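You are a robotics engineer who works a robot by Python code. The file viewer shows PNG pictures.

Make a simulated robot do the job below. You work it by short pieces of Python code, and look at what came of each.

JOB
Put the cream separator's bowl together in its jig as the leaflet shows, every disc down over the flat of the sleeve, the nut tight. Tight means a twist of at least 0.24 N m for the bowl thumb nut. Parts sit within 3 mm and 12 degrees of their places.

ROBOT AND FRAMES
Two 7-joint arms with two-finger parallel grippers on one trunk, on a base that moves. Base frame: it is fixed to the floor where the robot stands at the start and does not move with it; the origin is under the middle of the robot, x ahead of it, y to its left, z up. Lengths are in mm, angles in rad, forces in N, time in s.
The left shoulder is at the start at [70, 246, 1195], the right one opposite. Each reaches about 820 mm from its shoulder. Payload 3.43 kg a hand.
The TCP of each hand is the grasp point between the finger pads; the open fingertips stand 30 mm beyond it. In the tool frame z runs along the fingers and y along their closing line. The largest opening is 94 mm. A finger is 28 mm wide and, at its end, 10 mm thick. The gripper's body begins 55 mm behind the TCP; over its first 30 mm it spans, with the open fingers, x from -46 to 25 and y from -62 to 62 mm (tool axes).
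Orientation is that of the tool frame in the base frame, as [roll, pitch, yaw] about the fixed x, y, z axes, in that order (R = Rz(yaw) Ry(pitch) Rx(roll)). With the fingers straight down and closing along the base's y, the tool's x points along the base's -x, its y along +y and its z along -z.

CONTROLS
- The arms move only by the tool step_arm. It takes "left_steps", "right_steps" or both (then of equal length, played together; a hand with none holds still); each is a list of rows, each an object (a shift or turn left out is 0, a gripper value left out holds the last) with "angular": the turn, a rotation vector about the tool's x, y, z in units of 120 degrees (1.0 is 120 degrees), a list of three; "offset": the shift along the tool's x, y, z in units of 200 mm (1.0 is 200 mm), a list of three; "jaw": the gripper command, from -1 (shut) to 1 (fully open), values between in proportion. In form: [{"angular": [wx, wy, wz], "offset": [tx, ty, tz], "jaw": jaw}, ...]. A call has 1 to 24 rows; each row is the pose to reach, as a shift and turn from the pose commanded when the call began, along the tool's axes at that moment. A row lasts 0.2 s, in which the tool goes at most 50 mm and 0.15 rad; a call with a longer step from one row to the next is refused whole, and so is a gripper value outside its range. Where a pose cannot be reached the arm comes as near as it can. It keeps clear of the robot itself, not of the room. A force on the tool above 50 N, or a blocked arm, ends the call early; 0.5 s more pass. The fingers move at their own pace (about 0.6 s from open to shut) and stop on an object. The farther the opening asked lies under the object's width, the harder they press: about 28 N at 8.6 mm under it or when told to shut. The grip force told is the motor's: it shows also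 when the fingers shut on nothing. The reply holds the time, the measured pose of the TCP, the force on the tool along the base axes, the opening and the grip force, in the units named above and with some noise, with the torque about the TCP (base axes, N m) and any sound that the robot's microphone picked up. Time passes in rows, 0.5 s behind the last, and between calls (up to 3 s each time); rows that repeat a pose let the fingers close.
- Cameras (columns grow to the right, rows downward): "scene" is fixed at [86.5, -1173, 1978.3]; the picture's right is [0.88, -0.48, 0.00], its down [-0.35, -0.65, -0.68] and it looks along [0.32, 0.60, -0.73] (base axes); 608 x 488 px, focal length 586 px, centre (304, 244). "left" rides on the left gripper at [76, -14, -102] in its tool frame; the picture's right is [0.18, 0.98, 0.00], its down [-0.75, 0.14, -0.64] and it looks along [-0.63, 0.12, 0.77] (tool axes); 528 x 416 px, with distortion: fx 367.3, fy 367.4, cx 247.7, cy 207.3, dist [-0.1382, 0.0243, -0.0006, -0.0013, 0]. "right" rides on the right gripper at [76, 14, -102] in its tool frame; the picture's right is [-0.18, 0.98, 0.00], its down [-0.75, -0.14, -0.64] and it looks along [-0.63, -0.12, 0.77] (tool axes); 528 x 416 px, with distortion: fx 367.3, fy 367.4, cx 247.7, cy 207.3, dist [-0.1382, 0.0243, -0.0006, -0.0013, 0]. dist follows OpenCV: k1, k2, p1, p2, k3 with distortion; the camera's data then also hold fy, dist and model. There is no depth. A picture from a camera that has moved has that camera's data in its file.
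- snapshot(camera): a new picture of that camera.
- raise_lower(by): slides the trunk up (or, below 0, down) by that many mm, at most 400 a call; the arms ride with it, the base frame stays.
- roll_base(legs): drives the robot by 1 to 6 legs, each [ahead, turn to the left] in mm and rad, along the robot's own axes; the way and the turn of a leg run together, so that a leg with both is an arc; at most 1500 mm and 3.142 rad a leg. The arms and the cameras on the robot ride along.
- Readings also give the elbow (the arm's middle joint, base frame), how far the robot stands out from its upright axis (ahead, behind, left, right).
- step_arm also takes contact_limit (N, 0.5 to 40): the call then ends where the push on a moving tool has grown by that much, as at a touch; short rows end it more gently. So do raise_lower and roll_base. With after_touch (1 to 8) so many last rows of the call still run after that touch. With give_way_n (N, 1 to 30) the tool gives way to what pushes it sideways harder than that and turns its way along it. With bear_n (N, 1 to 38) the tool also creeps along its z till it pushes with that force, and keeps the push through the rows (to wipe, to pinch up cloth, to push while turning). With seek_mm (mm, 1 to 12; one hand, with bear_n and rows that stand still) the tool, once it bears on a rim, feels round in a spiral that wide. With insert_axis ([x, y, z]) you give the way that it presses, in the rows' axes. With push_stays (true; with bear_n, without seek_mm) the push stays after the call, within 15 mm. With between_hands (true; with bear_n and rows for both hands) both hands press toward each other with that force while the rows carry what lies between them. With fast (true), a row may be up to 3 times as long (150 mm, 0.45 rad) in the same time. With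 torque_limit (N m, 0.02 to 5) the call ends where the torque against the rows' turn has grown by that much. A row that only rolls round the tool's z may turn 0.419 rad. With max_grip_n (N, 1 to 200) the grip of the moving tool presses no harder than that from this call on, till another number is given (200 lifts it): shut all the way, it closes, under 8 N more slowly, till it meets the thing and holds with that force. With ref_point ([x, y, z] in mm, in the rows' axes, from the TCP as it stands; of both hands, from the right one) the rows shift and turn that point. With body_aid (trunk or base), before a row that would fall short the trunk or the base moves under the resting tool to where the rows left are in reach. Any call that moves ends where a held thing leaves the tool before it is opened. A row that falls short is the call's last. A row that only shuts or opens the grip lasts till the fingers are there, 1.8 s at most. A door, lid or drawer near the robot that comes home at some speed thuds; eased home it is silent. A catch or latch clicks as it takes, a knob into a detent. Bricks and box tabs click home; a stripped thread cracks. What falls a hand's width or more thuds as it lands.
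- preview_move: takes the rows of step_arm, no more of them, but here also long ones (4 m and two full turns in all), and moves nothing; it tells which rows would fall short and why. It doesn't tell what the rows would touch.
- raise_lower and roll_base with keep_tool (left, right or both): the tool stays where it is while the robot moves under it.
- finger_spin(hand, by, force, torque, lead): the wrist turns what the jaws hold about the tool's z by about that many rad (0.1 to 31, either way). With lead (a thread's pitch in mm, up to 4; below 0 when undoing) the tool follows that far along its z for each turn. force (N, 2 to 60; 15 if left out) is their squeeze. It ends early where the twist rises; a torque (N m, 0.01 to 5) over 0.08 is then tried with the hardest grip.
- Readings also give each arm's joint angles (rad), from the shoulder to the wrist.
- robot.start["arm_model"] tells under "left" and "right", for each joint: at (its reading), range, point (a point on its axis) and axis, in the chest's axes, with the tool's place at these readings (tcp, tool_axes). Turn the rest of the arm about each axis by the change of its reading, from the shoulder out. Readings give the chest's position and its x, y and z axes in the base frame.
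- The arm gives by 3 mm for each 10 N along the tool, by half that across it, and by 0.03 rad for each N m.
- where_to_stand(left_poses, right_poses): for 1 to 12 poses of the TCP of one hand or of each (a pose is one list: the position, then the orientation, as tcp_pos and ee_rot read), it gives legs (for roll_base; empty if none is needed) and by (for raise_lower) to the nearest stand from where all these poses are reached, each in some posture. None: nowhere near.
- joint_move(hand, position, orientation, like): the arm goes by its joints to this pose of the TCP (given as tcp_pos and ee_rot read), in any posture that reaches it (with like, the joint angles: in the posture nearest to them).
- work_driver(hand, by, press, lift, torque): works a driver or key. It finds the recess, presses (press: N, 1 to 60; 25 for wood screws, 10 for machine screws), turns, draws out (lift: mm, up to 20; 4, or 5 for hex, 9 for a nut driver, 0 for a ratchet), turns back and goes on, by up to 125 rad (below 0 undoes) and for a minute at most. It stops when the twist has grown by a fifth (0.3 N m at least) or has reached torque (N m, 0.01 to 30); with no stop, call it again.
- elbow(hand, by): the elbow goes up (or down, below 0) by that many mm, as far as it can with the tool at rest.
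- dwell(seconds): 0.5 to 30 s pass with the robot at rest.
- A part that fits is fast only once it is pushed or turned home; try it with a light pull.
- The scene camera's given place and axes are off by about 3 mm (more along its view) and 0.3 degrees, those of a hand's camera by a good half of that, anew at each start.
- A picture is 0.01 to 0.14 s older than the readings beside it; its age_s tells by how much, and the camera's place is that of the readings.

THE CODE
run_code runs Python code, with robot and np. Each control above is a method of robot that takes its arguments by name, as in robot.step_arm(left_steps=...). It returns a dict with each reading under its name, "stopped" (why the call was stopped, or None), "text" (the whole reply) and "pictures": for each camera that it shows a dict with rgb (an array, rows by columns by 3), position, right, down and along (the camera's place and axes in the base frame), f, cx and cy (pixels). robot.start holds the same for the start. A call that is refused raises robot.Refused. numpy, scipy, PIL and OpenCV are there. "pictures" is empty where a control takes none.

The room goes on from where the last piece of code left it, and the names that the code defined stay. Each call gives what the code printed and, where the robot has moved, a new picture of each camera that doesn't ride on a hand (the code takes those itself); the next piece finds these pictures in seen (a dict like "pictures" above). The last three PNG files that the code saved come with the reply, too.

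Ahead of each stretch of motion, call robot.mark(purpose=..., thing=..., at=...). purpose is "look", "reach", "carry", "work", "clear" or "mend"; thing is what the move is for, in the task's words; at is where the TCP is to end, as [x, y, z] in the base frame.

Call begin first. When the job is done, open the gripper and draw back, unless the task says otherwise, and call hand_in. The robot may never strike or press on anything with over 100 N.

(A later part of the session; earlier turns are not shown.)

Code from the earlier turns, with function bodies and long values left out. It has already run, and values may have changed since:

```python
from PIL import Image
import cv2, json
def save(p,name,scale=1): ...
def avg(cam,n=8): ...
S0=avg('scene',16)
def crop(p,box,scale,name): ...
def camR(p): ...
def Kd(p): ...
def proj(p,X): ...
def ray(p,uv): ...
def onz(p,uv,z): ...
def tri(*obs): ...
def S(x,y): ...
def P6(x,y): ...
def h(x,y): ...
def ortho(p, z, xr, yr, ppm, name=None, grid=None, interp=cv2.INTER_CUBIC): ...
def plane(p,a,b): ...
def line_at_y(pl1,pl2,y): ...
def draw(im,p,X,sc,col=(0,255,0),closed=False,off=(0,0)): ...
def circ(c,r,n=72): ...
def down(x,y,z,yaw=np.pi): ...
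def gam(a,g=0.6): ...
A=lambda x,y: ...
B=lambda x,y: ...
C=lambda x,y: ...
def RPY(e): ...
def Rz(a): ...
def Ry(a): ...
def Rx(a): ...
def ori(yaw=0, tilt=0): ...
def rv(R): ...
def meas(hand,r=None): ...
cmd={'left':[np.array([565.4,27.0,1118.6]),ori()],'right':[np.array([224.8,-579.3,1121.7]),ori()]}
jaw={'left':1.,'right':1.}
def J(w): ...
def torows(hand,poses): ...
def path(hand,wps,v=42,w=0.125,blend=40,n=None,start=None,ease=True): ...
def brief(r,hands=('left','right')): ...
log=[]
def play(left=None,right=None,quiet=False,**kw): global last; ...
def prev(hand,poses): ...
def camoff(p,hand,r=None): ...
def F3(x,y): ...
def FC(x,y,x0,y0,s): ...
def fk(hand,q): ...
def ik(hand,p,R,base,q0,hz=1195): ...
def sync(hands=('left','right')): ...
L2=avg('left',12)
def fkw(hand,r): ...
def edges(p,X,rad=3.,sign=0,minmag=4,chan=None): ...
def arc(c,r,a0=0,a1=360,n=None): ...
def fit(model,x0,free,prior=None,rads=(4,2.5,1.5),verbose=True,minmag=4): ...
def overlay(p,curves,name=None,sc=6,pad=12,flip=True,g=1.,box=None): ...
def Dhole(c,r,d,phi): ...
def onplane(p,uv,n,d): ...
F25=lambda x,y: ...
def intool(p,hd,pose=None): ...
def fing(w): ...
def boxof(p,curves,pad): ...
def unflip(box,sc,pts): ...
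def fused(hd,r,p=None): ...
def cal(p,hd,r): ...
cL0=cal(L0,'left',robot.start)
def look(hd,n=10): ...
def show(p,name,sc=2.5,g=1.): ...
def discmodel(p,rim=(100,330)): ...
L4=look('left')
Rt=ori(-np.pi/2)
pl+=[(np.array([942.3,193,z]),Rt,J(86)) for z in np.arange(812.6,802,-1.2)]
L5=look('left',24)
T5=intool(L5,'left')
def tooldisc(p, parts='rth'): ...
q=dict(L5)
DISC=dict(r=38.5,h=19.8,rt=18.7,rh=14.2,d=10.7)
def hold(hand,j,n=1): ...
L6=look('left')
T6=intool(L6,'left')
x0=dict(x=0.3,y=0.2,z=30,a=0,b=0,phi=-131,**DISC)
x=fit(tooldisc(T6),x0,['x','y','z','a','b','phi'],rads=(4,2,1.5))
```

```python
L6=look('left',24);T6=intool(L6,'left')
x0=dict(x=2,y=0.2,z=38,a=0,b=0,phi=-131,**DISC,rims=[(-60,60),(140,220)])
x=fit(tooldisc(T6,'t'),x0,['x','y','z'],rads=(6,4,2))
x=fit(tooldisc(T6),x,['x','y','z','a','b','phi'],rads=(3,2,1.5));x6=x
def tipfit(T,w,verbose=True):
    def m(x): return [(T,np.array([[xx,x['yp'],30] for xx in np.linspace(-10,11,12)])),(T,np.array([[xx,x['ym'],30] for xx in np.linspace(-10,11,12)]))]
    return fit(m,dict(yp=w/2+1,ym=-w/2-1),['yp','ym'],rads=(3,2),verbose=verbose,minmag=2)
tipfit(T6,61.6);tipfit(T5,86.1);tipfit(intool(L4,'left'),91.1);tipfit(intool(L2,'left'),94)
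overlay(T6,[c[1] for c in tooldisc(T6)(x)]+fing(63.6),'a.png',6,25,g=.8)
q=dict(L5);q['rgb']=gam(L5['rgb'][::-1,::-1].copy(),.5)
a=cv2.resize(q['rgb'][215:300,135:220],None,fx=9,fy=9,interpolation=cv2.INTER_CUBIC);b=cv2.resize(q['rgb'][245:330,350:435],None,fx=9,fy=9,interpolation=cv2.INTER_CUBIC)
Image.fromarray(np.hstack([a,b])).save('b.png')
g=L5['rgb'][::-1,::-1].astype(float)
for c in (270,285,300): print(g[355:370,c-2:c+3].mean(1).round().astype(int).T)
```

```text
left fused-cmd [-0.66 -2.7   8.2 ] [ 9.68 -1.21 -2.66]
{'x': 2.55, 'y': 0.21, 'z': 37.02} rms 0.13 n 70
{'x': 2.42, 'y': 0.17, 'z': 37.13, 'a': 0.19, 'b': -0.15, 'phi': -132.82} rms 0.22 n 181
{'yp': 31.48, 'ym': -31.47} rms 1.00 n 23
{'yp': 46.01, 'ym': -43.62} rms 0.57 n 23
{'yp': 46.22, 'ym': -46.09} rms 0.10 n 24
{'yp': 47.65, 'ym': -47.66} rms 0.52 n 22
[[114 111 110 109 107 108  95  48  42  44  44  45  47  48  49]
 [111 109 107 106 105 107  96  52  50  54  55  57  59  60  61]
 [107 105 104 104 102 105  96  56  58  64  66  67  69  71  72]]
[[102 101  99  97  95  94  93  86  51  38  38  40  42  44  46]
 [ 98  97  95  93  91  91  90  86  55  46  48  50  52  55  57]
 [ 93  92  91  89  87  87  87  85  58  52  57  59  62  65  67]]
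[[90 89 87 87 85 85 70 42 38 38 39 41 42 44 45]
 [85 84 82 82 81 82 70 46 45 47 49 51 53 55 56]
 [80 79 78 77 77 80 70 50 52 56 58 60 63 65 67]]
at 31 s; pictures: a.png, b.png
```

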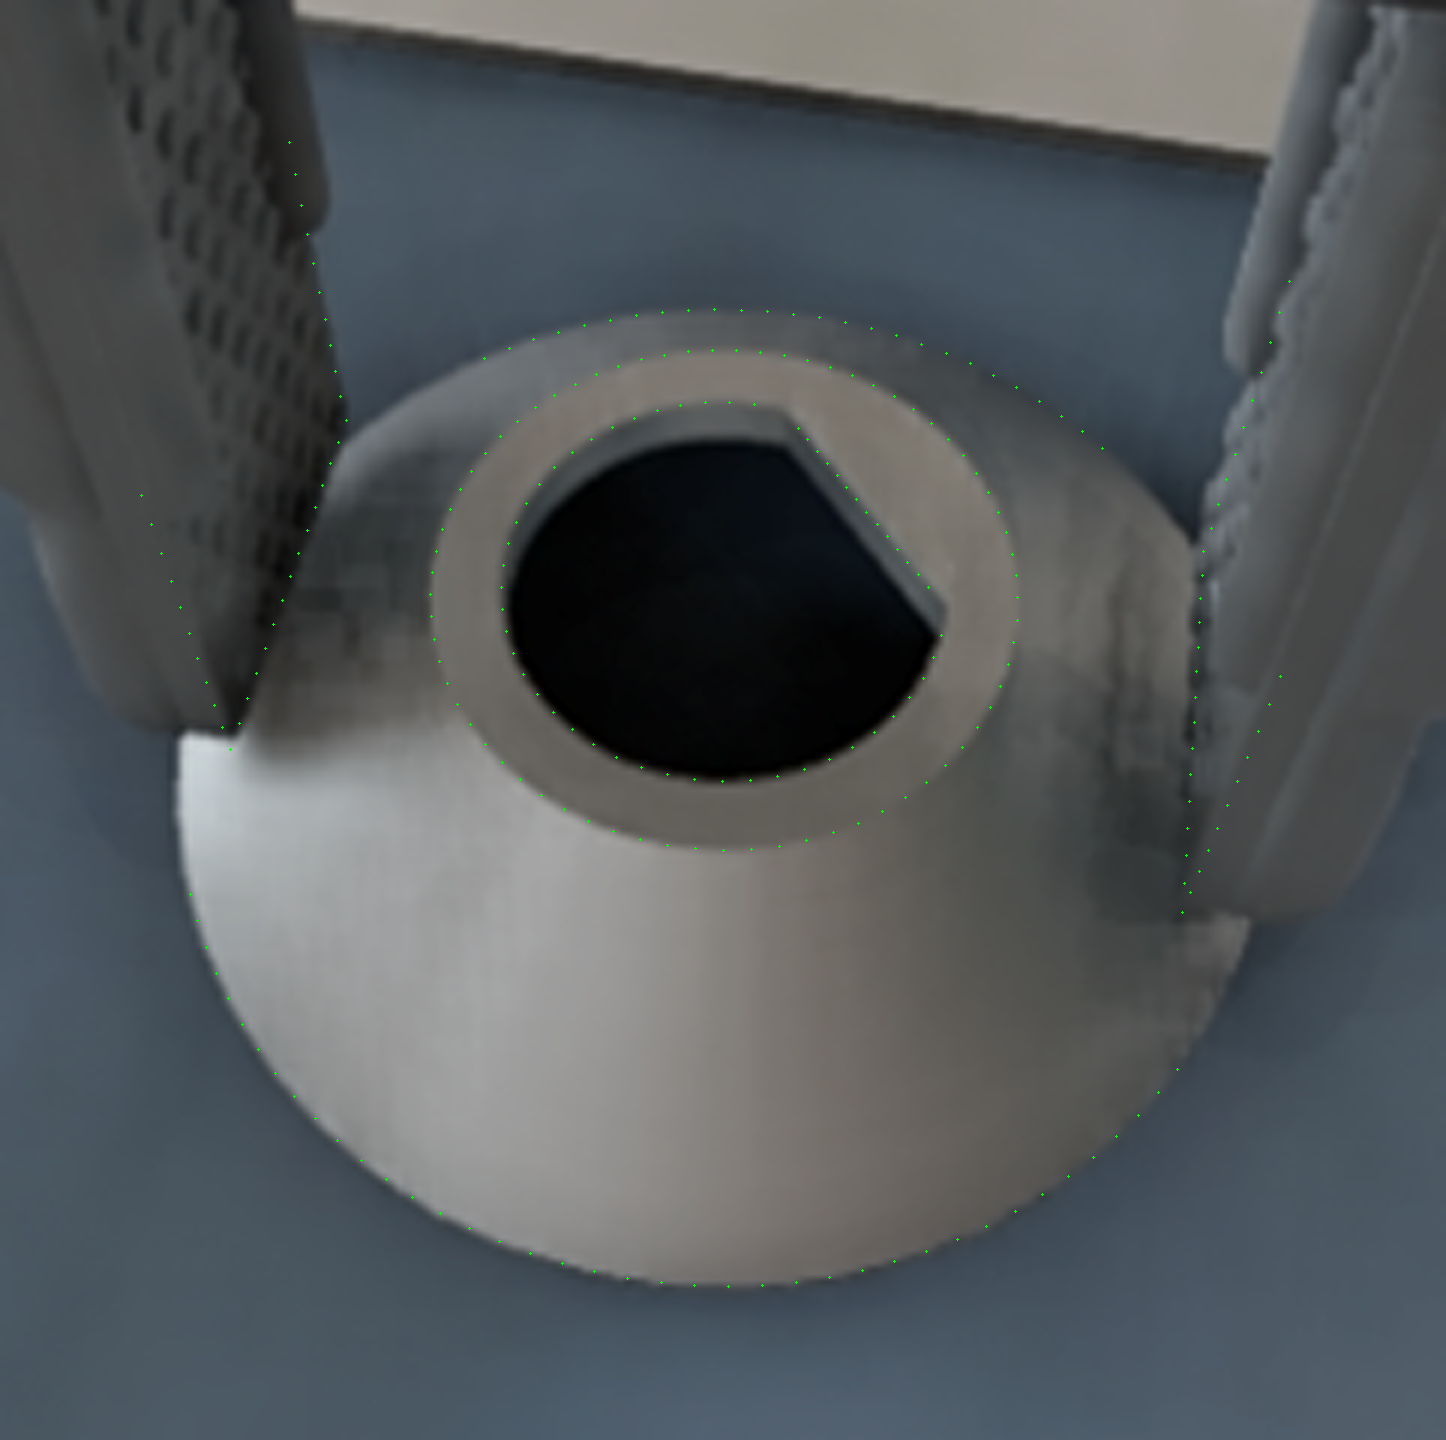

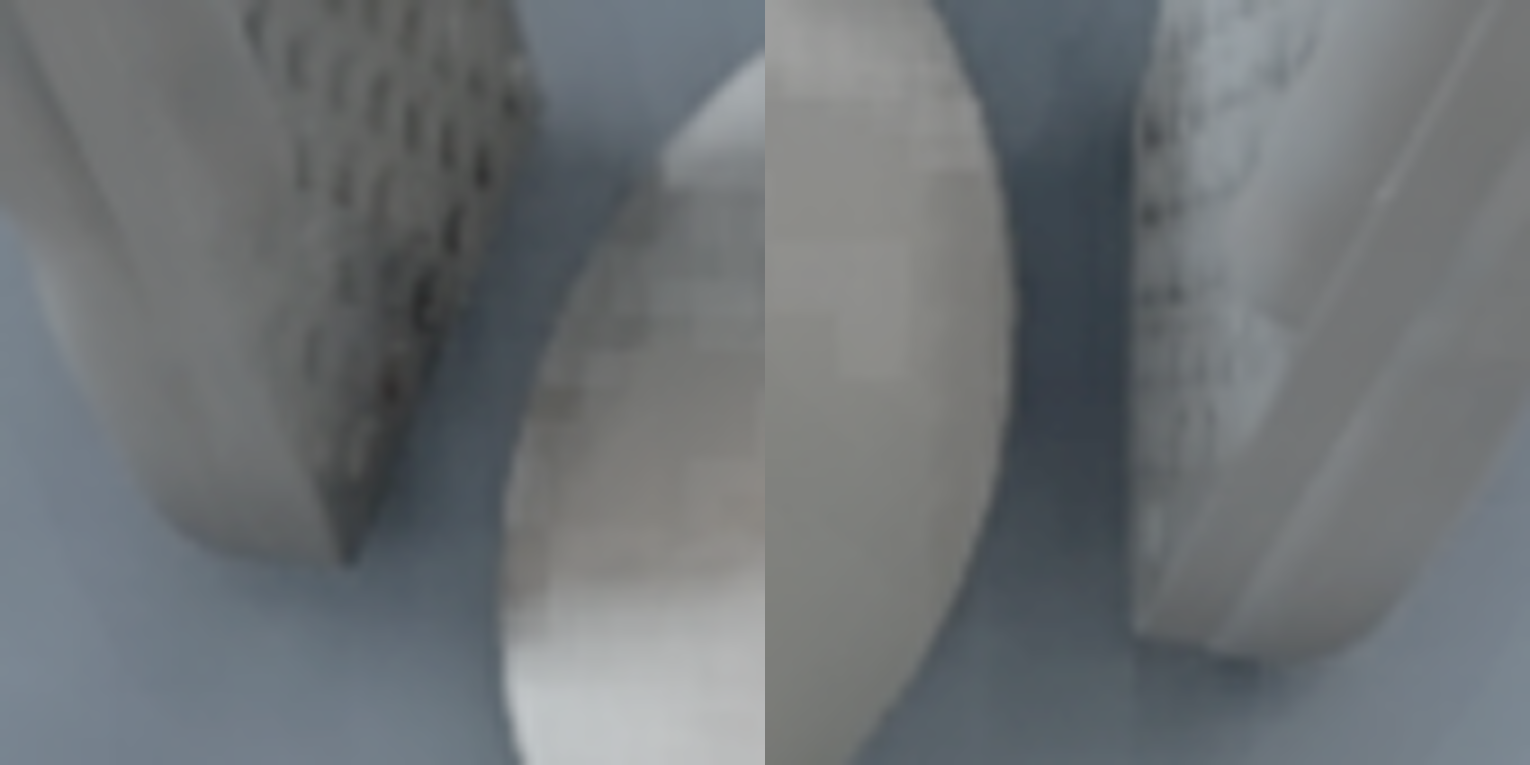

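```python
robot.mark(purpose='mend',thing='disc',at=[942,193,820])
def dz(hand,d,j=None): return (cmd[hand][0]+[0,0,d],cmd[hand][1].copy(),j)
r=play(left=[dz('left',5)])
def heldfit(hd,x0,free=('x','y','z','a','b','phi'),n=8,rads=(6,4,2,1.5)):
    p=avg(hd,n);T=intool(p,hd)
    x=fit(tooldisc(T,'t'),x0,['x','y','z'],rads=rads,verbose=False)
    x=fit(tooldisc(T),x,list(free),rads=(3,2,1.5));return x,T
x7,T7=heldfit('left',dict(x6,z=39))
last=r=robot.dwell(seconds=1);brief(r,['left'])
x8,T8=heldfit('left',x7)
overlay(T8,[c[1] for c in tooldisc(T8)(x8)],'a.png',5,40,g=.8);
```

```text
left tcp [942.  190.3 822.4] cmd [942.3 193.  814.2] yaw -1.574 z [    7.     6. -1000.] F [-2.0, 0.8, 14.3] T [0.04, 0.0, -0.04] w 50.3 g 7.3
t 34.6 stopped: None ["left joints allow a turn about the tool's z of: [1.92, -4.538]"]
{'x': 2.82, 'y': 0.12, 'z': 42.86, 'a': 0.48, 'b': -0.06, 'phi': -132.92} rms 0.17 n 180
left tcp [942.  190.4 822.5] cmd [942.3 193.  814.2] yaw -1.575 z [    6.     3. -1000.] F [-0.7, -0.4, 14.0] T [0.06, 0.05, -0.06] w 49.8 g 7.9
t 35.6 stopped: None []
{'x': 2.83, 'y': 0.14, 'z': 42.89, 'a': 0.45, 'b': 0.08, 'phi': -132.83} rms 0.17 n 185
at 36 s; pictures: scene, a.png
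```

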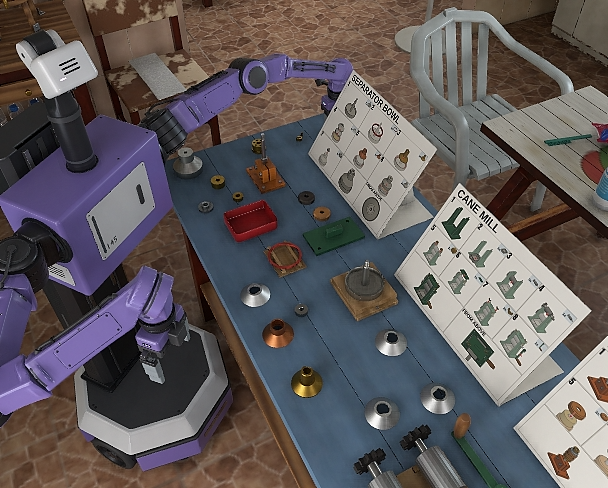

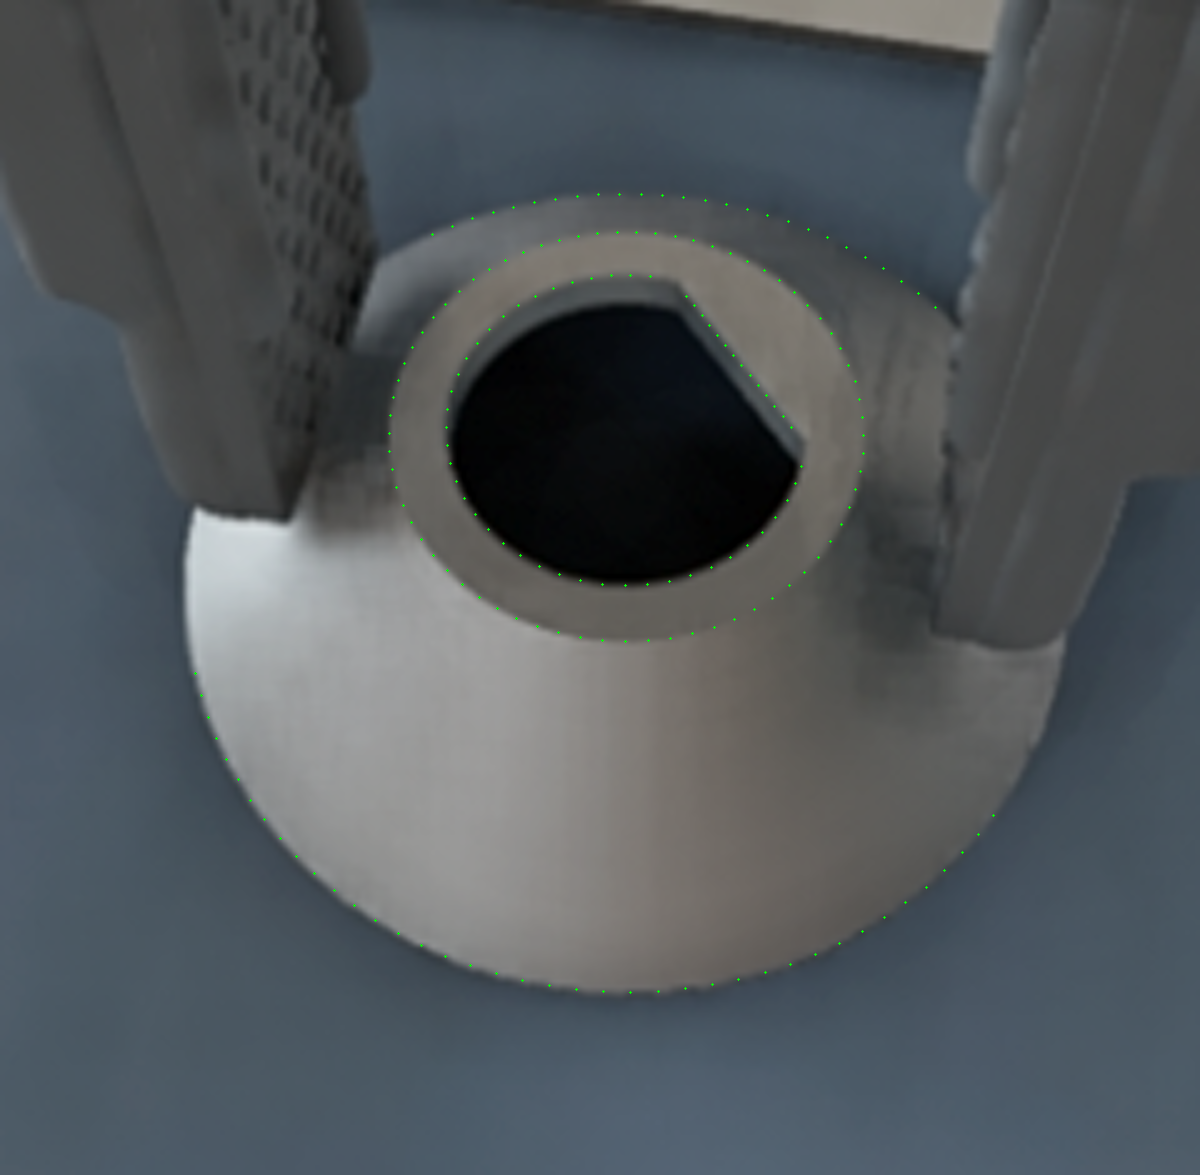

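```python
robot.mark(purpose='mend',thing='disc',at=[942,193,817])
r=play(left=[dz('left',-5)])
x9,T9=heldfit('left',dict(x8,z=41),n=1,rads=(9,6,4,2))
last=r=robot.dwell(seconds=0.6);brief(r,['left'])
x10,T10=heldfit('left',x9,n=4)
```

```text
left tcp [941.9 190.5 822.1] cmd [942.3 193.  809.2] yaw -1.575 z [    8.     4. -1000.] F [-1.8, -1.4, 22.2] T [0.03, 0.04, -0.05] w 50.3 g 9.1
t 36.2 stopped: None ["left joints allow a turn about the tool's z of: [1.745, -4.538]"]
{'x': 2.69, 'y': 0.19, 'z': 42.58, 'a': 0.6, 'b': 0.05, 'phi': -132.89} rms 0.21 n 185
left tcp [941.9 190.5 822. ] cmd [942.3 193.  809.2] yaw -1.575 z [    8.     4. -1000.] F [-3.0, -1.3, 23.4] T [0.05, 0.04, -0.06] w 50.3 g 9.3
t 36.8 stopped: None []
{'x': 2.69, 'y': 0.2, 'z': 42.5, 'a': 0.59, 'b': 0.03, 'phi': -132.95} rms 0.21 n 182
at 37 s; pictures: scene
```

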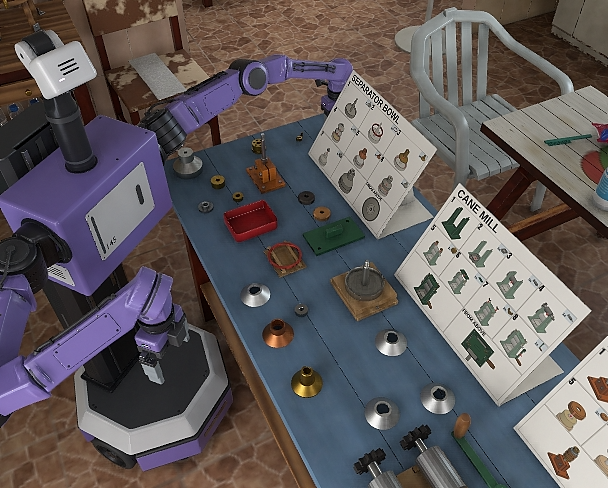

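```python
robot.mark(purpose='mend',thing='disc',at=[942,193,809])
P0=cmd['left'][0].copy();Rt=cmd['left'][1]
pl=[(P0.copy(),Rt,J(w)) for w in (57,64,71,78,82)]+[(P0+[0,0,d],Rt,J(82)) for d in (-1.5,-3.5,-5)]
r=play(left=pl,max_grip_n=200)
x11,T11=heldfit('left',dict(x6,x=1.5,z=30,rims=[(-70,70),(110,135),(-135,-110)]),n=12,rads=(9,6,4,2))
r=play(left=hold('left',-1),max_grip_n=4)
x12,T12=heldfit('left',x11,n=12)
overlay(T12,[c[1] for c in tooldisc(T12)(x12)],'a.png',5,40,g=.8);
```

```text
left tcp [943.1 191.9 809.8] cmd [942.3 193.  804.2] yaw -1.577 z [   -1.     4. -1000.] F [3.3, 1.3, 11.1] T [-0.1, 0.18, -0.07] w 80.8 g 0.1
t 40.8 stopped: None ["left joints allow a turn about the tool's z of: [1.745, -4.538]"]
{'x': -11.26, 'y': 1.68, 'z': 46.09, 'a': 1.34, 'b': -2.6, 'phi': -127.73} rms 1.02 n 82
left tcp [943.  191.4 809.9] cmd [942.3 193.  804.2] yaw -1.577 z [    1.     4. -1000.] F [0.7, 1.0, 9.3] T [-0.02, 0.03, -0.01] w 75.3 g 4.2
t 42.4 stopped: None ["left joints allow a turn about the tool's z of: [1.745, -4.538]"]
{'x': -21.87, 'y': 1.1, 'z': 55.79, 'a': 5.65, 'b': -7.96, 'phi': -134.95} rms 0.81 n 85
at 42 s; pictures: scene, a.png
```

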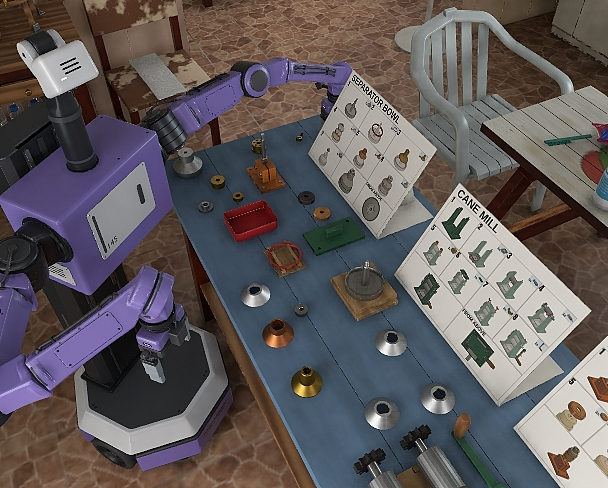

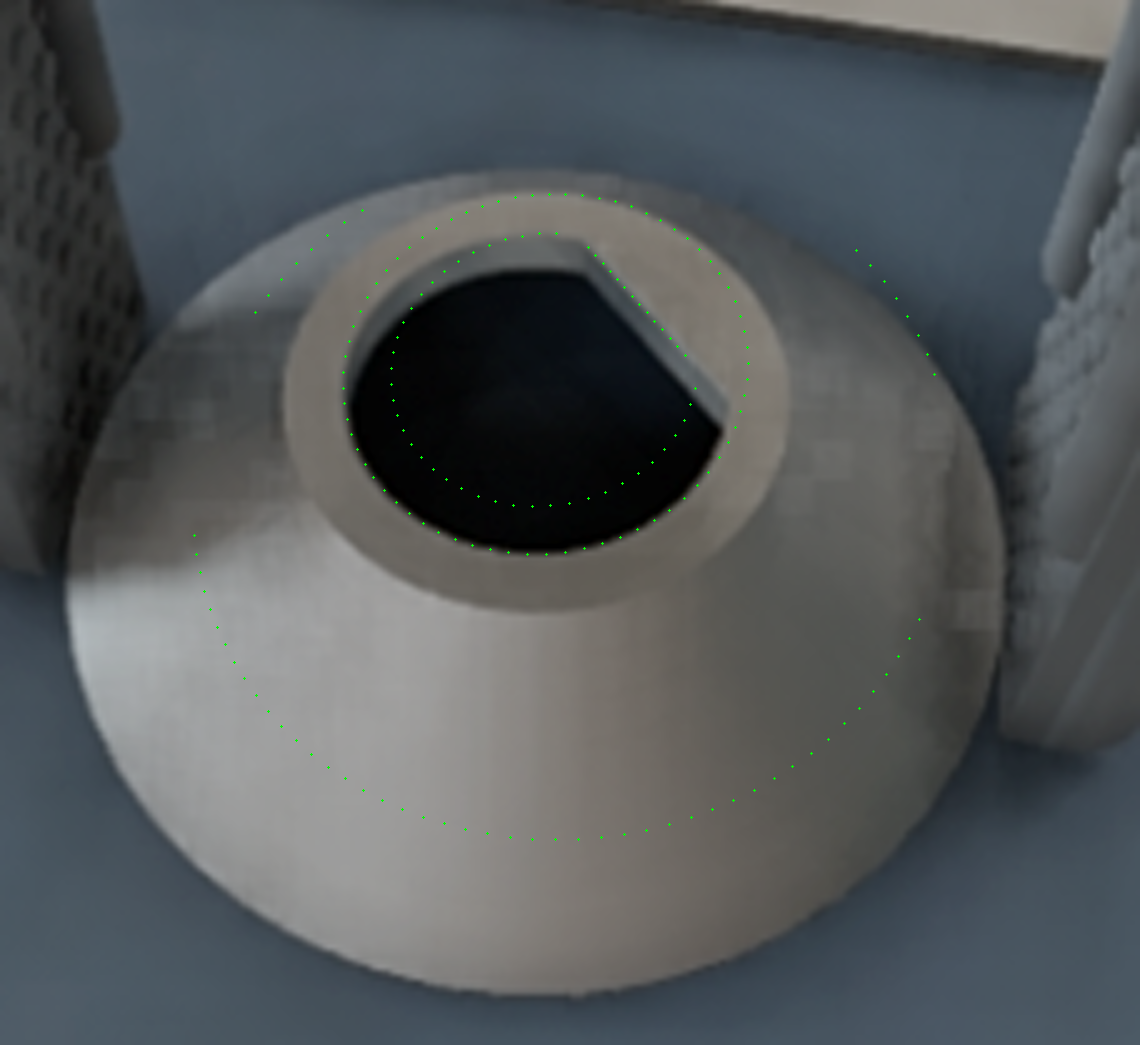

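```python
def dfit(T,x0,free=('x','y','z','a','b','phi'),first=(5,3,2),verbose=True):
    x=fit(tooldisc(T,'r'),x0,['x','y'],rads=first,verbose=False)
    x=fit(tooldisc(T,'rt'),x,['x','y','z','a','b'],rads=(3,2),verbose=False)
    return fit(tooldisc(T),x,list(free),rads=(2,1.5,1.5),verbose=verbose)
X0=dict(x=1,y=0.2,z=30,a=0,b=0,phi=-133,**DISC,rims=[(-70,70),(110,135),(-135,-110)])
x5=dfit(T5,dict(X0,x=.3,phi=-131.4));x11=dfit(T11,X0);x12=dfit(T12,X0)
for T in (T5,T11,T12): fit(tooldisc(T),dict(x11),['x','y','z','phi'],rads=(3,2,1.5))
tipfit(T11,80.8);tipfit(T12,75.3)
overlay(T12,[c[1] for c in tooldisc(T12)(x12)],'a.png',6,35,g=.7);
```

```text
{'x': 0.32, 'y': 0.41, 'z': 29.98, 'a': 0.18, 'b': -0.08, 'phi': -131.4} rms 0.19 n 184
{'x': 1.13, 'y': 2.6, 'z': 29.98, 'a': 0.18, 'b': -0.04, 'phi': -133.97} rms 0.26 n 184
{'x': 1.07, 'y': 0.21, 'z': 29.85, 'a': 0.34, 'b': -0.1, 'phi': -134.88} rms 0.15 n 186
{'x': 0.31, 'y': 0.44, 'z': 30.04, 'phi': -120.97} rms 0.38 n 183
{'x': 1.13, 'y': 2.61, 'z': 29.99, 'phi': -134.01} rms 0.26 n 184
{'x': 0.86, 'y': 0.52, 'z': 30.45, 'phi': -148.43} rms 0.90 n 107
{'yp': 40.67, 'ym': -41.12} rms 0.94 n 22
{'yp': 38.17, 'ym': -38.09} rms 0.97 n 22
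at 42 s; pictures: a.png
```

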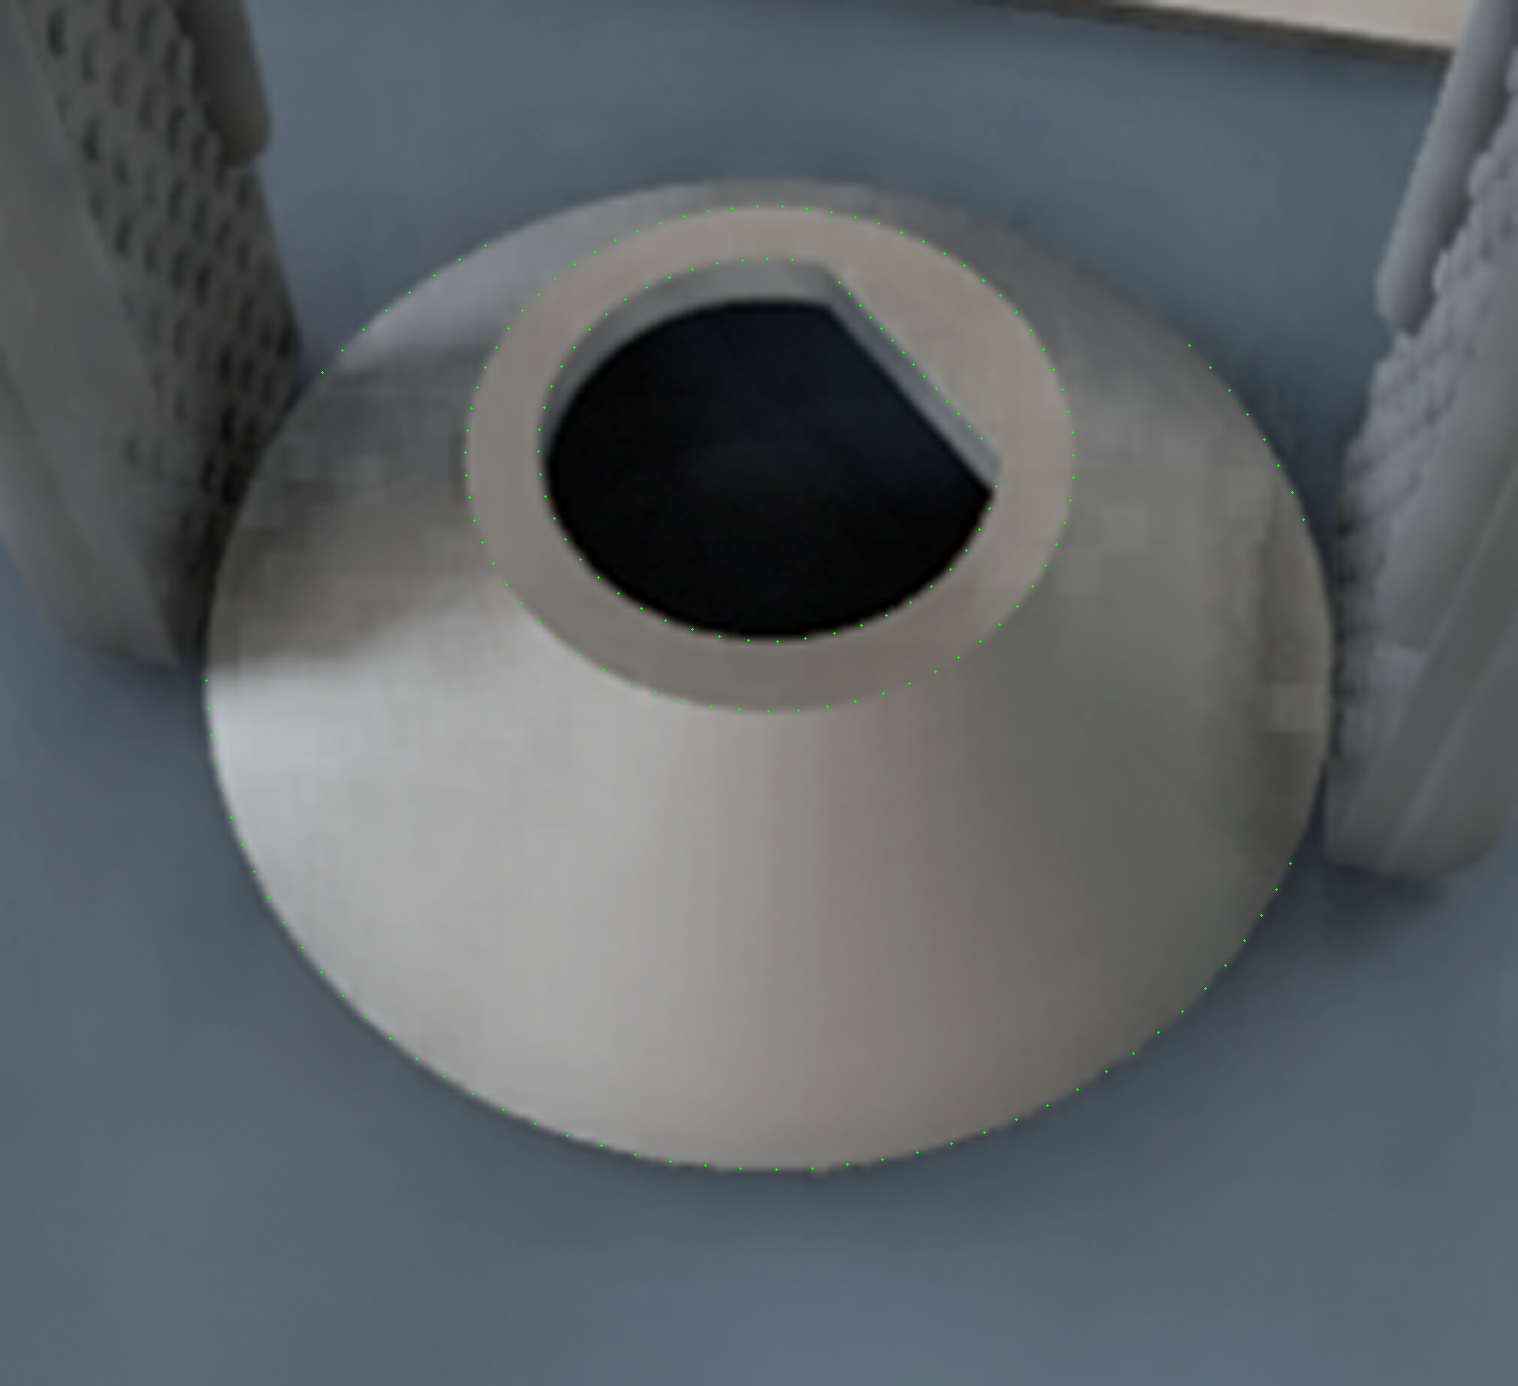

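```python
robot.mark(purpose='carry',thing='disc',at=[942,193,815])
r=play(left=[dz('left',d) for d in (2.5,4.5,6,8,10.5)])
T13=intool(avg('left',6),'left')
try: x13=dfit(T13,x12)
except Exception as e: print(e); x13=x12
overlay(T13,[c[1] for c in tooldisc(T13)(x13)],'a.png',5,45,g=.7);
```

```text
left tcp [942.4 191.  813.2] cmd [942.4 191.  813.2] yaw -1.573 z [   -2.     8. -1000.] F [0.4, -0.3, 0.2] T [0.02, -0.03, -0.01] w 70.3 g 0.1
t 44.0 stopped: stopped in row 5 (left hand): the held thing left the tool; the commanded pose is now the measured one ["left joints allow a turn about the tool's z of: [1.92, -4.538]", 'stopped in row 5 (left hand): the held thing left the tool; the commanded pose is now the measured one']
{'x': 0.65, 'y': 0.12, 'z': 33.6, 'a': -0.05, 'b': -0.14, 'phi': -134.69} rms 0.22 n 186
at 45 s; pictures: scene, a.png
```

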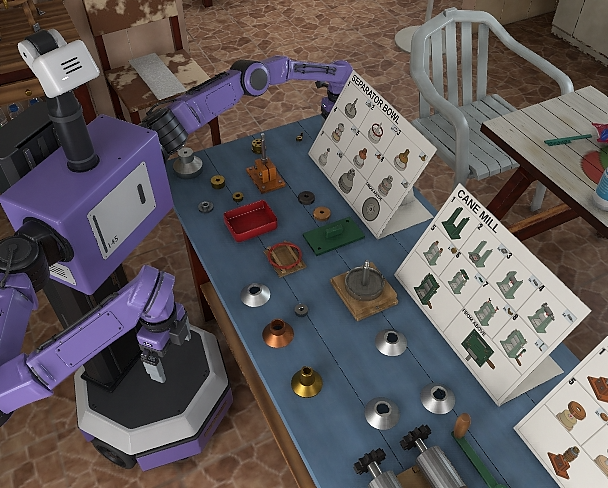

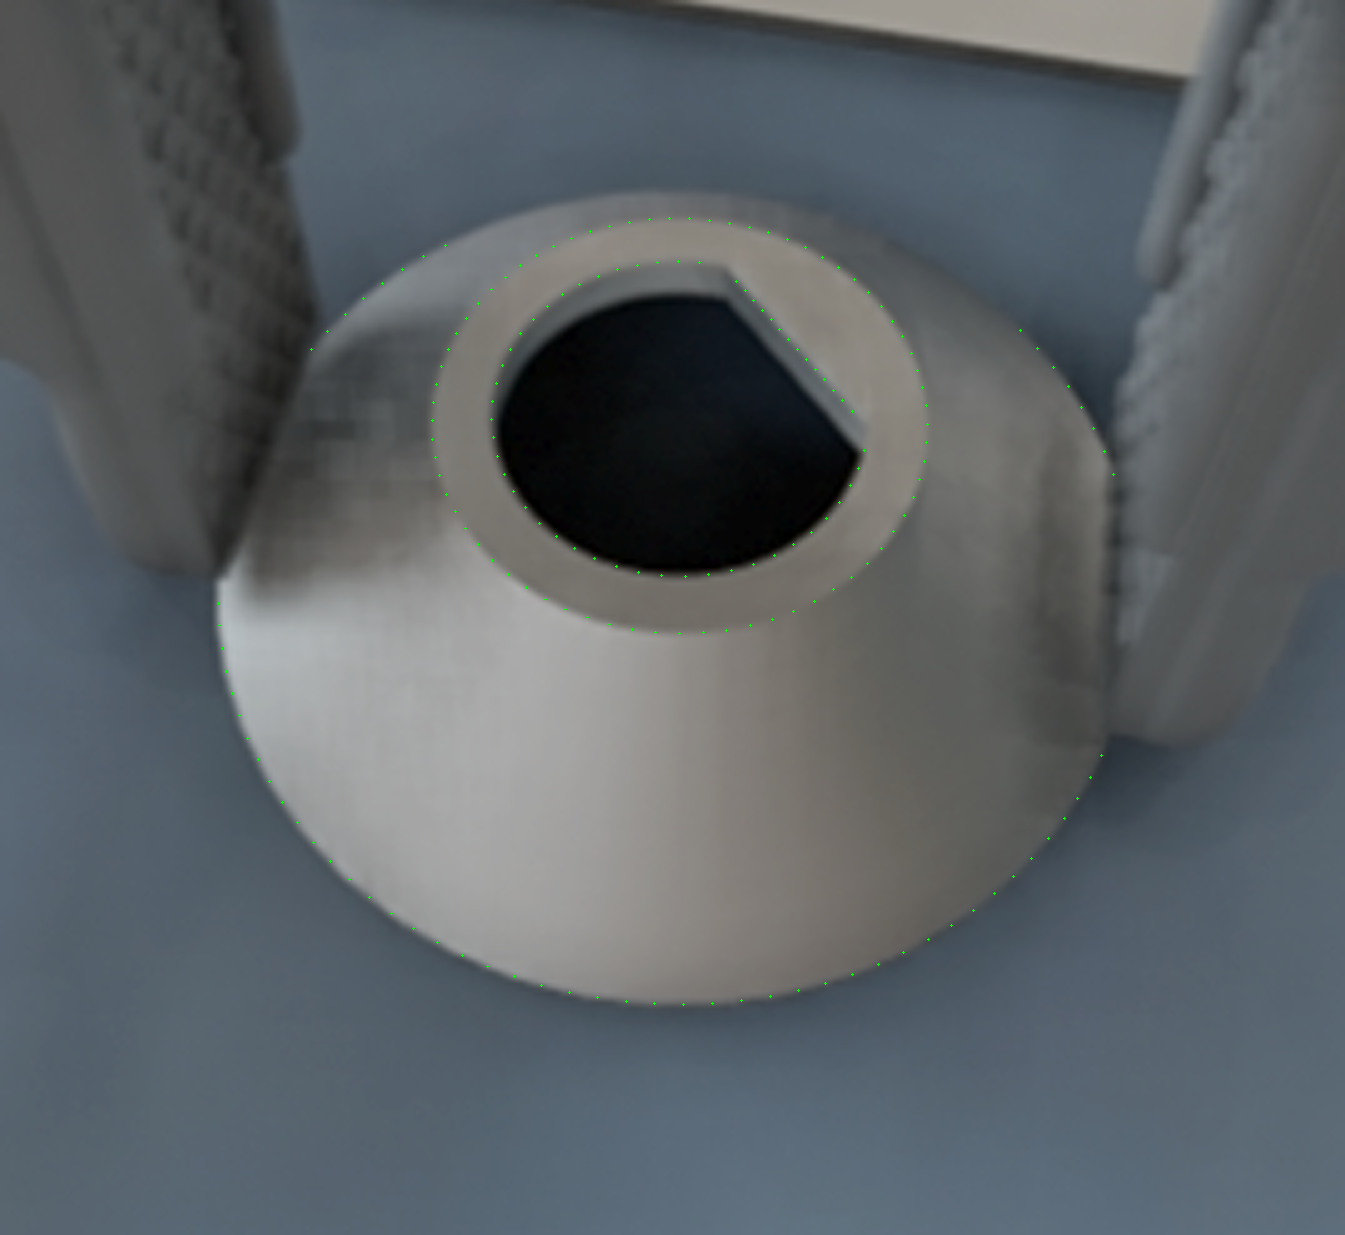

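```python
def shift(a,b,box):
    x0,y0,x1,y1=box;A_=cv2.cvtColor(a['rgb'],cv2.COLOR_RGB2GRAY).astype(np.float32);B_=cv2.cvtColor(b['rgb'],cv2.COLOR_RGB2GRAY).astype(np.float32)
    M=np.float32([[1,0,x0],[0,1,y0]]);_,M=cv2.findTransformECC(A_[y0:y1,x0:x1],B_,M,cv2.MOTION_TRANSLATION,(3,100,1e-6),None,3);return M[:,2]-[x0,y0]
for s_ in (1,-1):
    u=proj(T8,[[14,s_*30,-15]])[0].astype(int);print(u,[shift(T8,T,(u[0]-22,u[1]-22,u[0]+22,u[1]+22)) for T in (T7,T9,T10)])
show(T8,'a.png',3,.6)
```

```text
[344 199] [array([0.16, 0.22]), array([ 0.25, -1.87]), array([ 0.72, -0.23])]
[146 169] [array([-0.14, -0.19]), array([ 2.07, -8.11]), array([ 1.91, -7.96])]
at 45 s; pictures: a.png
```

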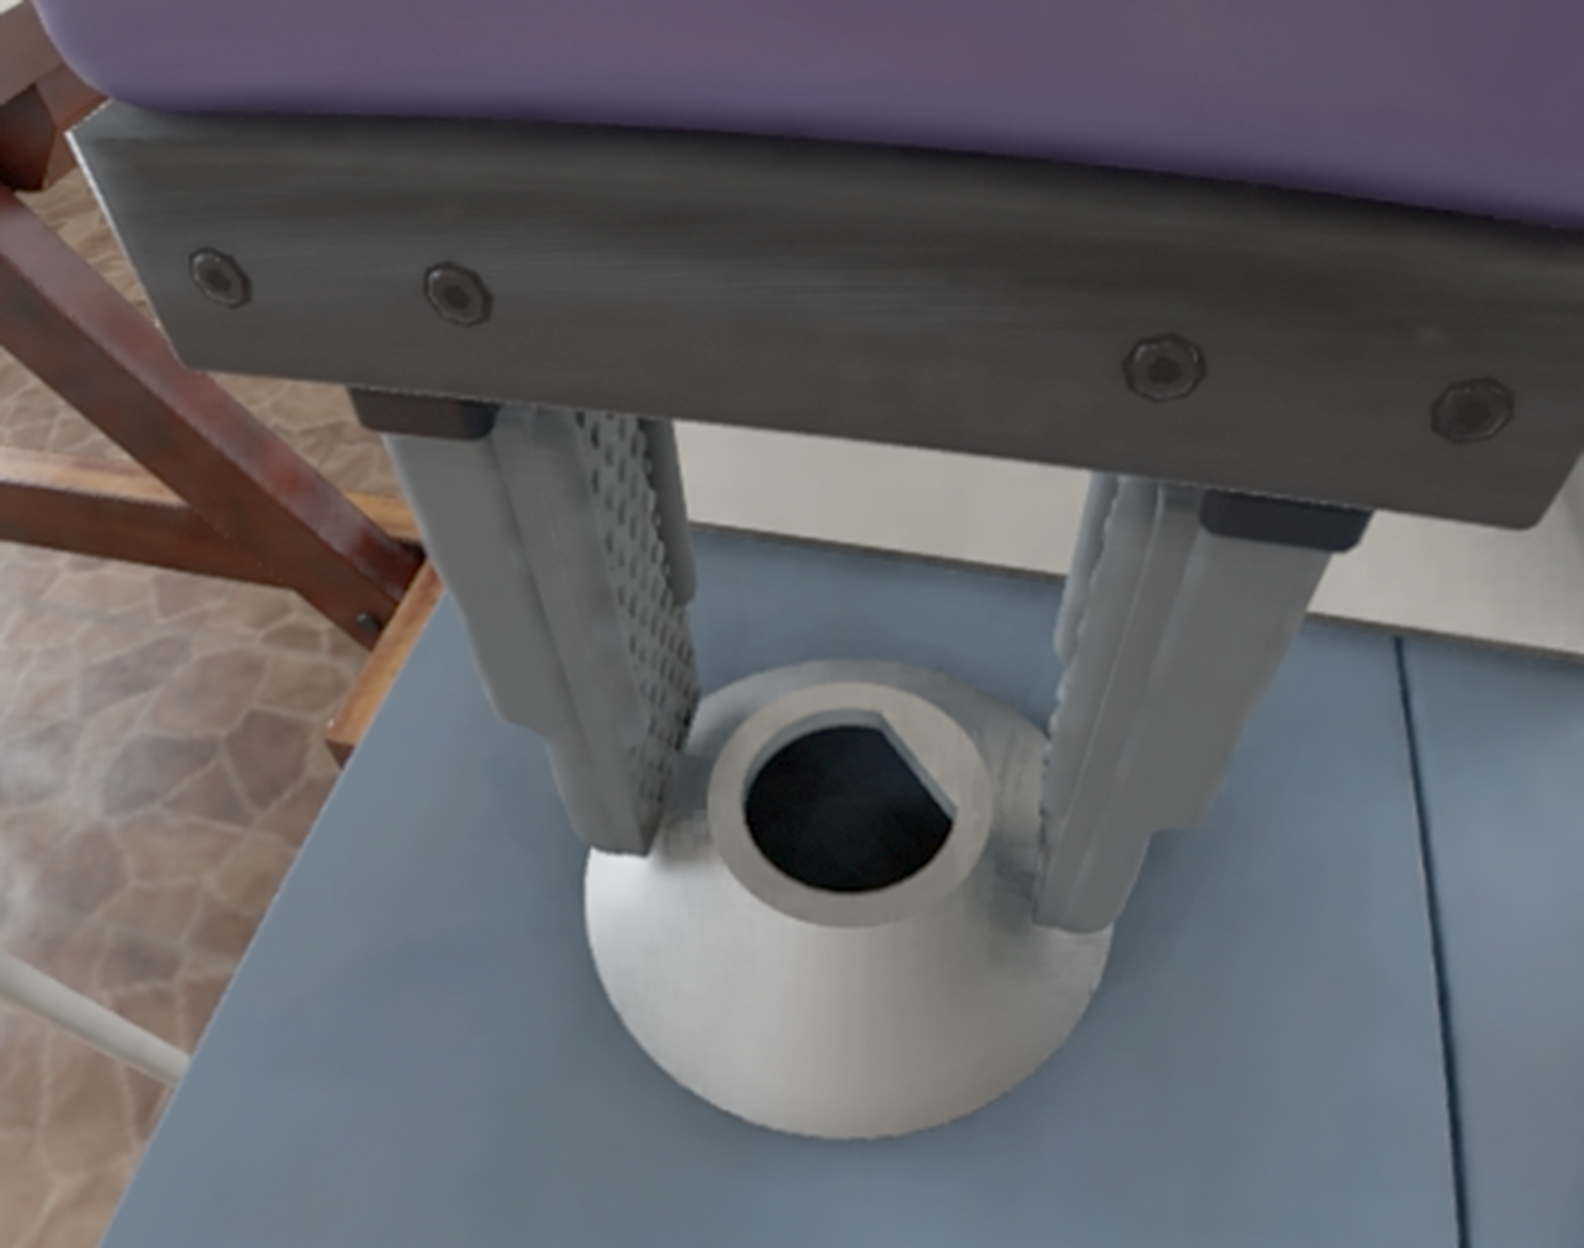

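```python
for c,hw in (((420,412),(24,9)),((1285,528),(32,9))):
    u=F3(*c).astype(int);print(u,[shift(T8,T,(u[0]-hw[0],u[1]-hw[1],u[0]+hw[0],u[1]+hw[1])) for T in (T7,T9,T10)])
print(proj(T8,[[14,25,-50],[14,26,-50]]))
for r_ in log[-7:]: print(r_['time_s'],r_['left_width'],r_['left_grasp_force'],r_['left_force'],r_['left_ft_torque'])
```

```text
[387 278] [array([0.04, 0.04]), array([0.98, 0.16]), array([1.01, 0.16])]
[ 99 239] [array([-0.18, -0.01]), array([-1.4 , -0.14]), array([-1.43, -0.14])]
[[354.28 290.71]
 [358.21 291.11]]
28.1 86.1 0.0 [0.8, 0.1, 1.2] [0.0, 0.03, -0.01]
31.2 61.6 7.5 [-1.3, 1.3, 14.2] [0.05, 0.1, -0.11]
34.6 50.3 7.3 [-2.0, 0.8, 14.3] [0.04, 0.0, -0.04]
36.2 50.3 9.1 [-1.8, -1.4, 22.2] [0.03, 0.04, -0.05]
40.8 80.8 0.1 [3.3, 1.3, 11.1] [-0.1, 0.18, -0.07]
42.4 75.3 4.2 [0.7, 1.0, 9.3] [-0.02, 0.03, -0.01]
44.0 70.3 0.1 [0.4, -0.3, 0.2] [0.02, -0.03, -0.01]
at 45 s; pictures: none, as the robot has not moved
```

```python
robot.mark(purpose='mend',thing='disc',at=[942,192,814])
r=play(left=hold('left',J(61)),max_grip_n=200)
T14=intool(avg('left',6),'left');x14=dfit(T14,dict(x13,z=35,rims=[(-60,60)]))
```

```text
left tcp [942.3 192.3 818.4] cmd [942.4 191.  813.2] yaw -1.572 z [   -3.     4. -1000.] F [-1.6, -1.1, 6.2] T [0.02, 0.04, 0.0] w 60.9 g 3.6
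t 45.1 stopped: None ["left joints allow a turn about the tool's z of: [1.92, -4.538]"]
{'x': 1.1, 'y': 0.01, 'z': 37.31, 'a': -0.16, 'b': -0.11, 'phi': -135.11} rms 0.16 n 163
at 45 s; pictures: scene
```

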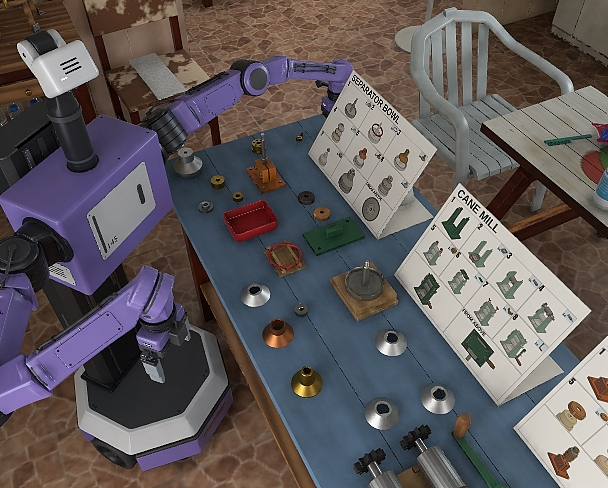

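```python
ZT=779.4
def boxpts(xr,yr,zr,st=8):
    g=[np.linspace(a,b,max(2,int(abs(b-a)/st)+1)) for a,b in (xr,yr,zr)]
    return np.array(np.meshgrid(*g)).reshape(3,-1).T
def handpts(hd,w,fingers=True):
    s=-1 if hd=='left' else 1;P=[boxpts((-25,25),(-62,62),(-130,-55)),boxpts((-49,-25),(-28,28),(-115,-55)),boxpts((66,108),(s*14-22,s*14+22),(-132,-92)),boxpts((30,90),(s*14-10,s*14+10),(-140,-115))]
    P+=[arc((0,0,z),r_,n=24) for z,r_ in ((-130,42),(-150,45),(-170,52),(-190,55),(-215,50),(-235,30))]
    if fingers:
        for k in (-1,1): P+=[boxpts((-14,14),(k*w/2,k*(w/2+10)),(10,30),5),boxpts((-14,14),(k*w/2,k*(w/2+17)),(-55,10))]
    return np.vstack(P)
def d_leaf(X,x0,y0,y1,L=310):
    u=np.array([np.sin(.53),0,np.cos(.53)]);n=np.array([-u[2],0,u[0]]);D=X-[x0,0,ZT]
    a=D@u;return np.sqrt((D@n)**2+np.maximum(0,np.maximum(-a,a-L))**2+np.maximum(0,np.maximum(y0-X[:,1],X[:,1]-y1))**2).min()
def clear(hd,poses,cyl=()):
    out=[]
    for p,R,j in poses:
        w=47*((jaw[hd] if j is None else j)+1);X=handpts(hd,w)@R.T+p;B_=handpts(hd,w,False)@R.T+p
        row=[d_leaf(X,803,-292,131),d_leaf(X,760,-845,-418),X[:,2].min()-ZT,B_[:,2].min()-ZT]
        for c,r_,h_ in cyl: row.append(np.hypot(np.maximum(0,np.linalg.norm(X[:,:2]-c,axis=1)-r_),np.maximum(0,X[:,2]-ZT-h_)).min())
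        out.append(row)
    print('min clear: leaflet1, leaflet2, table, body-table, cyl',np.min(out,0).round(1));return np.array(out)
L14=look('left');Pn,Rn=L14['pose']
cE=Pn+Rn@[x14['x'],x14['y'],x14['z']];u=Rn@[np.cos(np.radians(x14['phi'])),np.sin(np.radians(x14['phi'])),0];phiE=np.arctan2(u[1],u[0]);print(cE,np.degrees(phiE))
# the hand stands 3.7 mm above its aim, pushed up by the cone
cmd['left']=[np.array([942.3,192.0,ZT+33.6]),ori(-np.pi/2)]
VERT=np.array([14.,0,30])
def inpose(c,phi,yaw,hgt,tilt=np.pi/4):
    R=ori(yaw,tilt);q=np.array([c[0]-1.75*np.cos(phi),c[1]-1.75*np.sin(phi),ZT+hgt]);return q-R@VERT,R
yawE=phiE+np.pi/2
p1,R1_=inpose(cE,phiE,yawE,28)
pl=path('left',[((940,197,842),ori(-np.pi/2,.1),J(61)),((932,208,850),ori(-1.3,.5),J(25)),(p1,R1_,-1)],blend=15)
print(len(pl),p1);clear('left',pl+[(p1-[0,0,12],R1_,-1)],[((816,213),24,28),((680,228),27,35)]);prev('left',pl+[(p1-[0,0,12],R1_,-1)])
print('cage',onz(cL0,[h(773,270)],ZT+32),tri((cL0,h(773,270)),(S0,np.array([150+872/8-.5,110+262/8-.5]))))
```

```text
left fused-cmd [-0.2   0.2   5.19] [-2.58  1.18  0.05]
[942.11 192.51 781.09] -134.99317132771122
11 [935.35 201.74 838.51]
min clear: leaflet1, leaflet2, table, body-table, cyl [ 21.5 571.   16.   35.8  36.7 106.4]
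every row is in reach
cage [[672.82 228.46 811.4 ]] (array([674.09, 223.32, 822.46]), [4.678885809756961, 1.799347228316889])
at 45 s; pictures: scene
```

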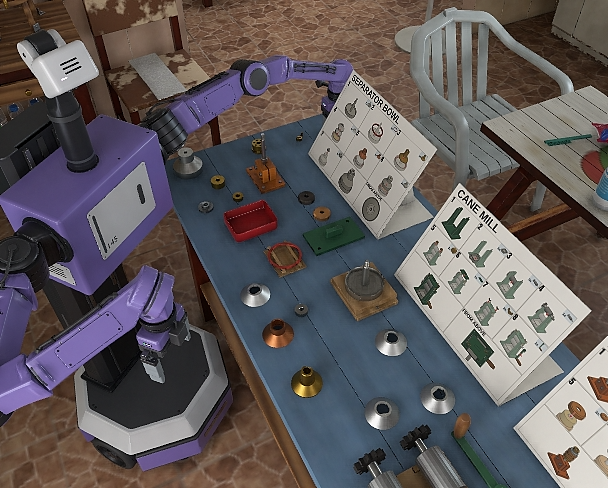

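```python
robot.mark(purpose='mend',thing='disc',at=p1.round().tolist())
r=play(left=pl)
L15=look('left',12);show(L15,'a.png',3,.7)
def wdisc(p,parts='rth'):
    def m(x):
        R=Rx(np.radians(x.get('a',0)))@Ry(np.radians(x.get('b',0)));o=np.array([x['x'],x['y'],x['z']]);T=lambda X:X@R.T+o
        c=(0,0,x['h']);out=[]
        if 'r' in parts:
            for a0,a1 in x.get('rims',[(0,355)]): out.append((p,T(arc((0,0,0),x['r'],a0,a1,int((a1-a0)/3)))))
        if 't' in parts:
            for a0,a1 in x.get('tops',[(0,355)]): out.append((p,T(arc(c,x['rt'],a0,a1)),dict(minmag=2)))
        if 'h' in parts:
            a,b=Dhole(c,x['rh'],x['d'],x['phi']);out+=[(p,T(a),dict(rad=1.5)),(p,T(b),dict(rad=1.5))]
        return out
    return m
xw=dict(x=cE[0],y=cE[1],z=ZT,phi=np.degrees(phiE),**DISC)
overlay(L15,[c[1] for c in wdisc(L15)(xw)],'b.png',6,35,g=.7);
```

```text
left tcp [935.9 202.6 839.7] cmd [935.35 201.74 838.51] yaw -0.788 z [ 496. -496. -712.] F [-1.1, -0.4, 0.7] T [-0.01, 0.01, -0.01] w 0.2 g 21.0
t 47.8 stopped: None ["left joints allow a turn about the tool's z of: [1.222, -4.712]"]
left fused-cmd [ 0.18 -0.2   0.7 ] [ 6.61  3.53 -2.88]
at 48 s; pictures: scene, a.png, b.png
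```

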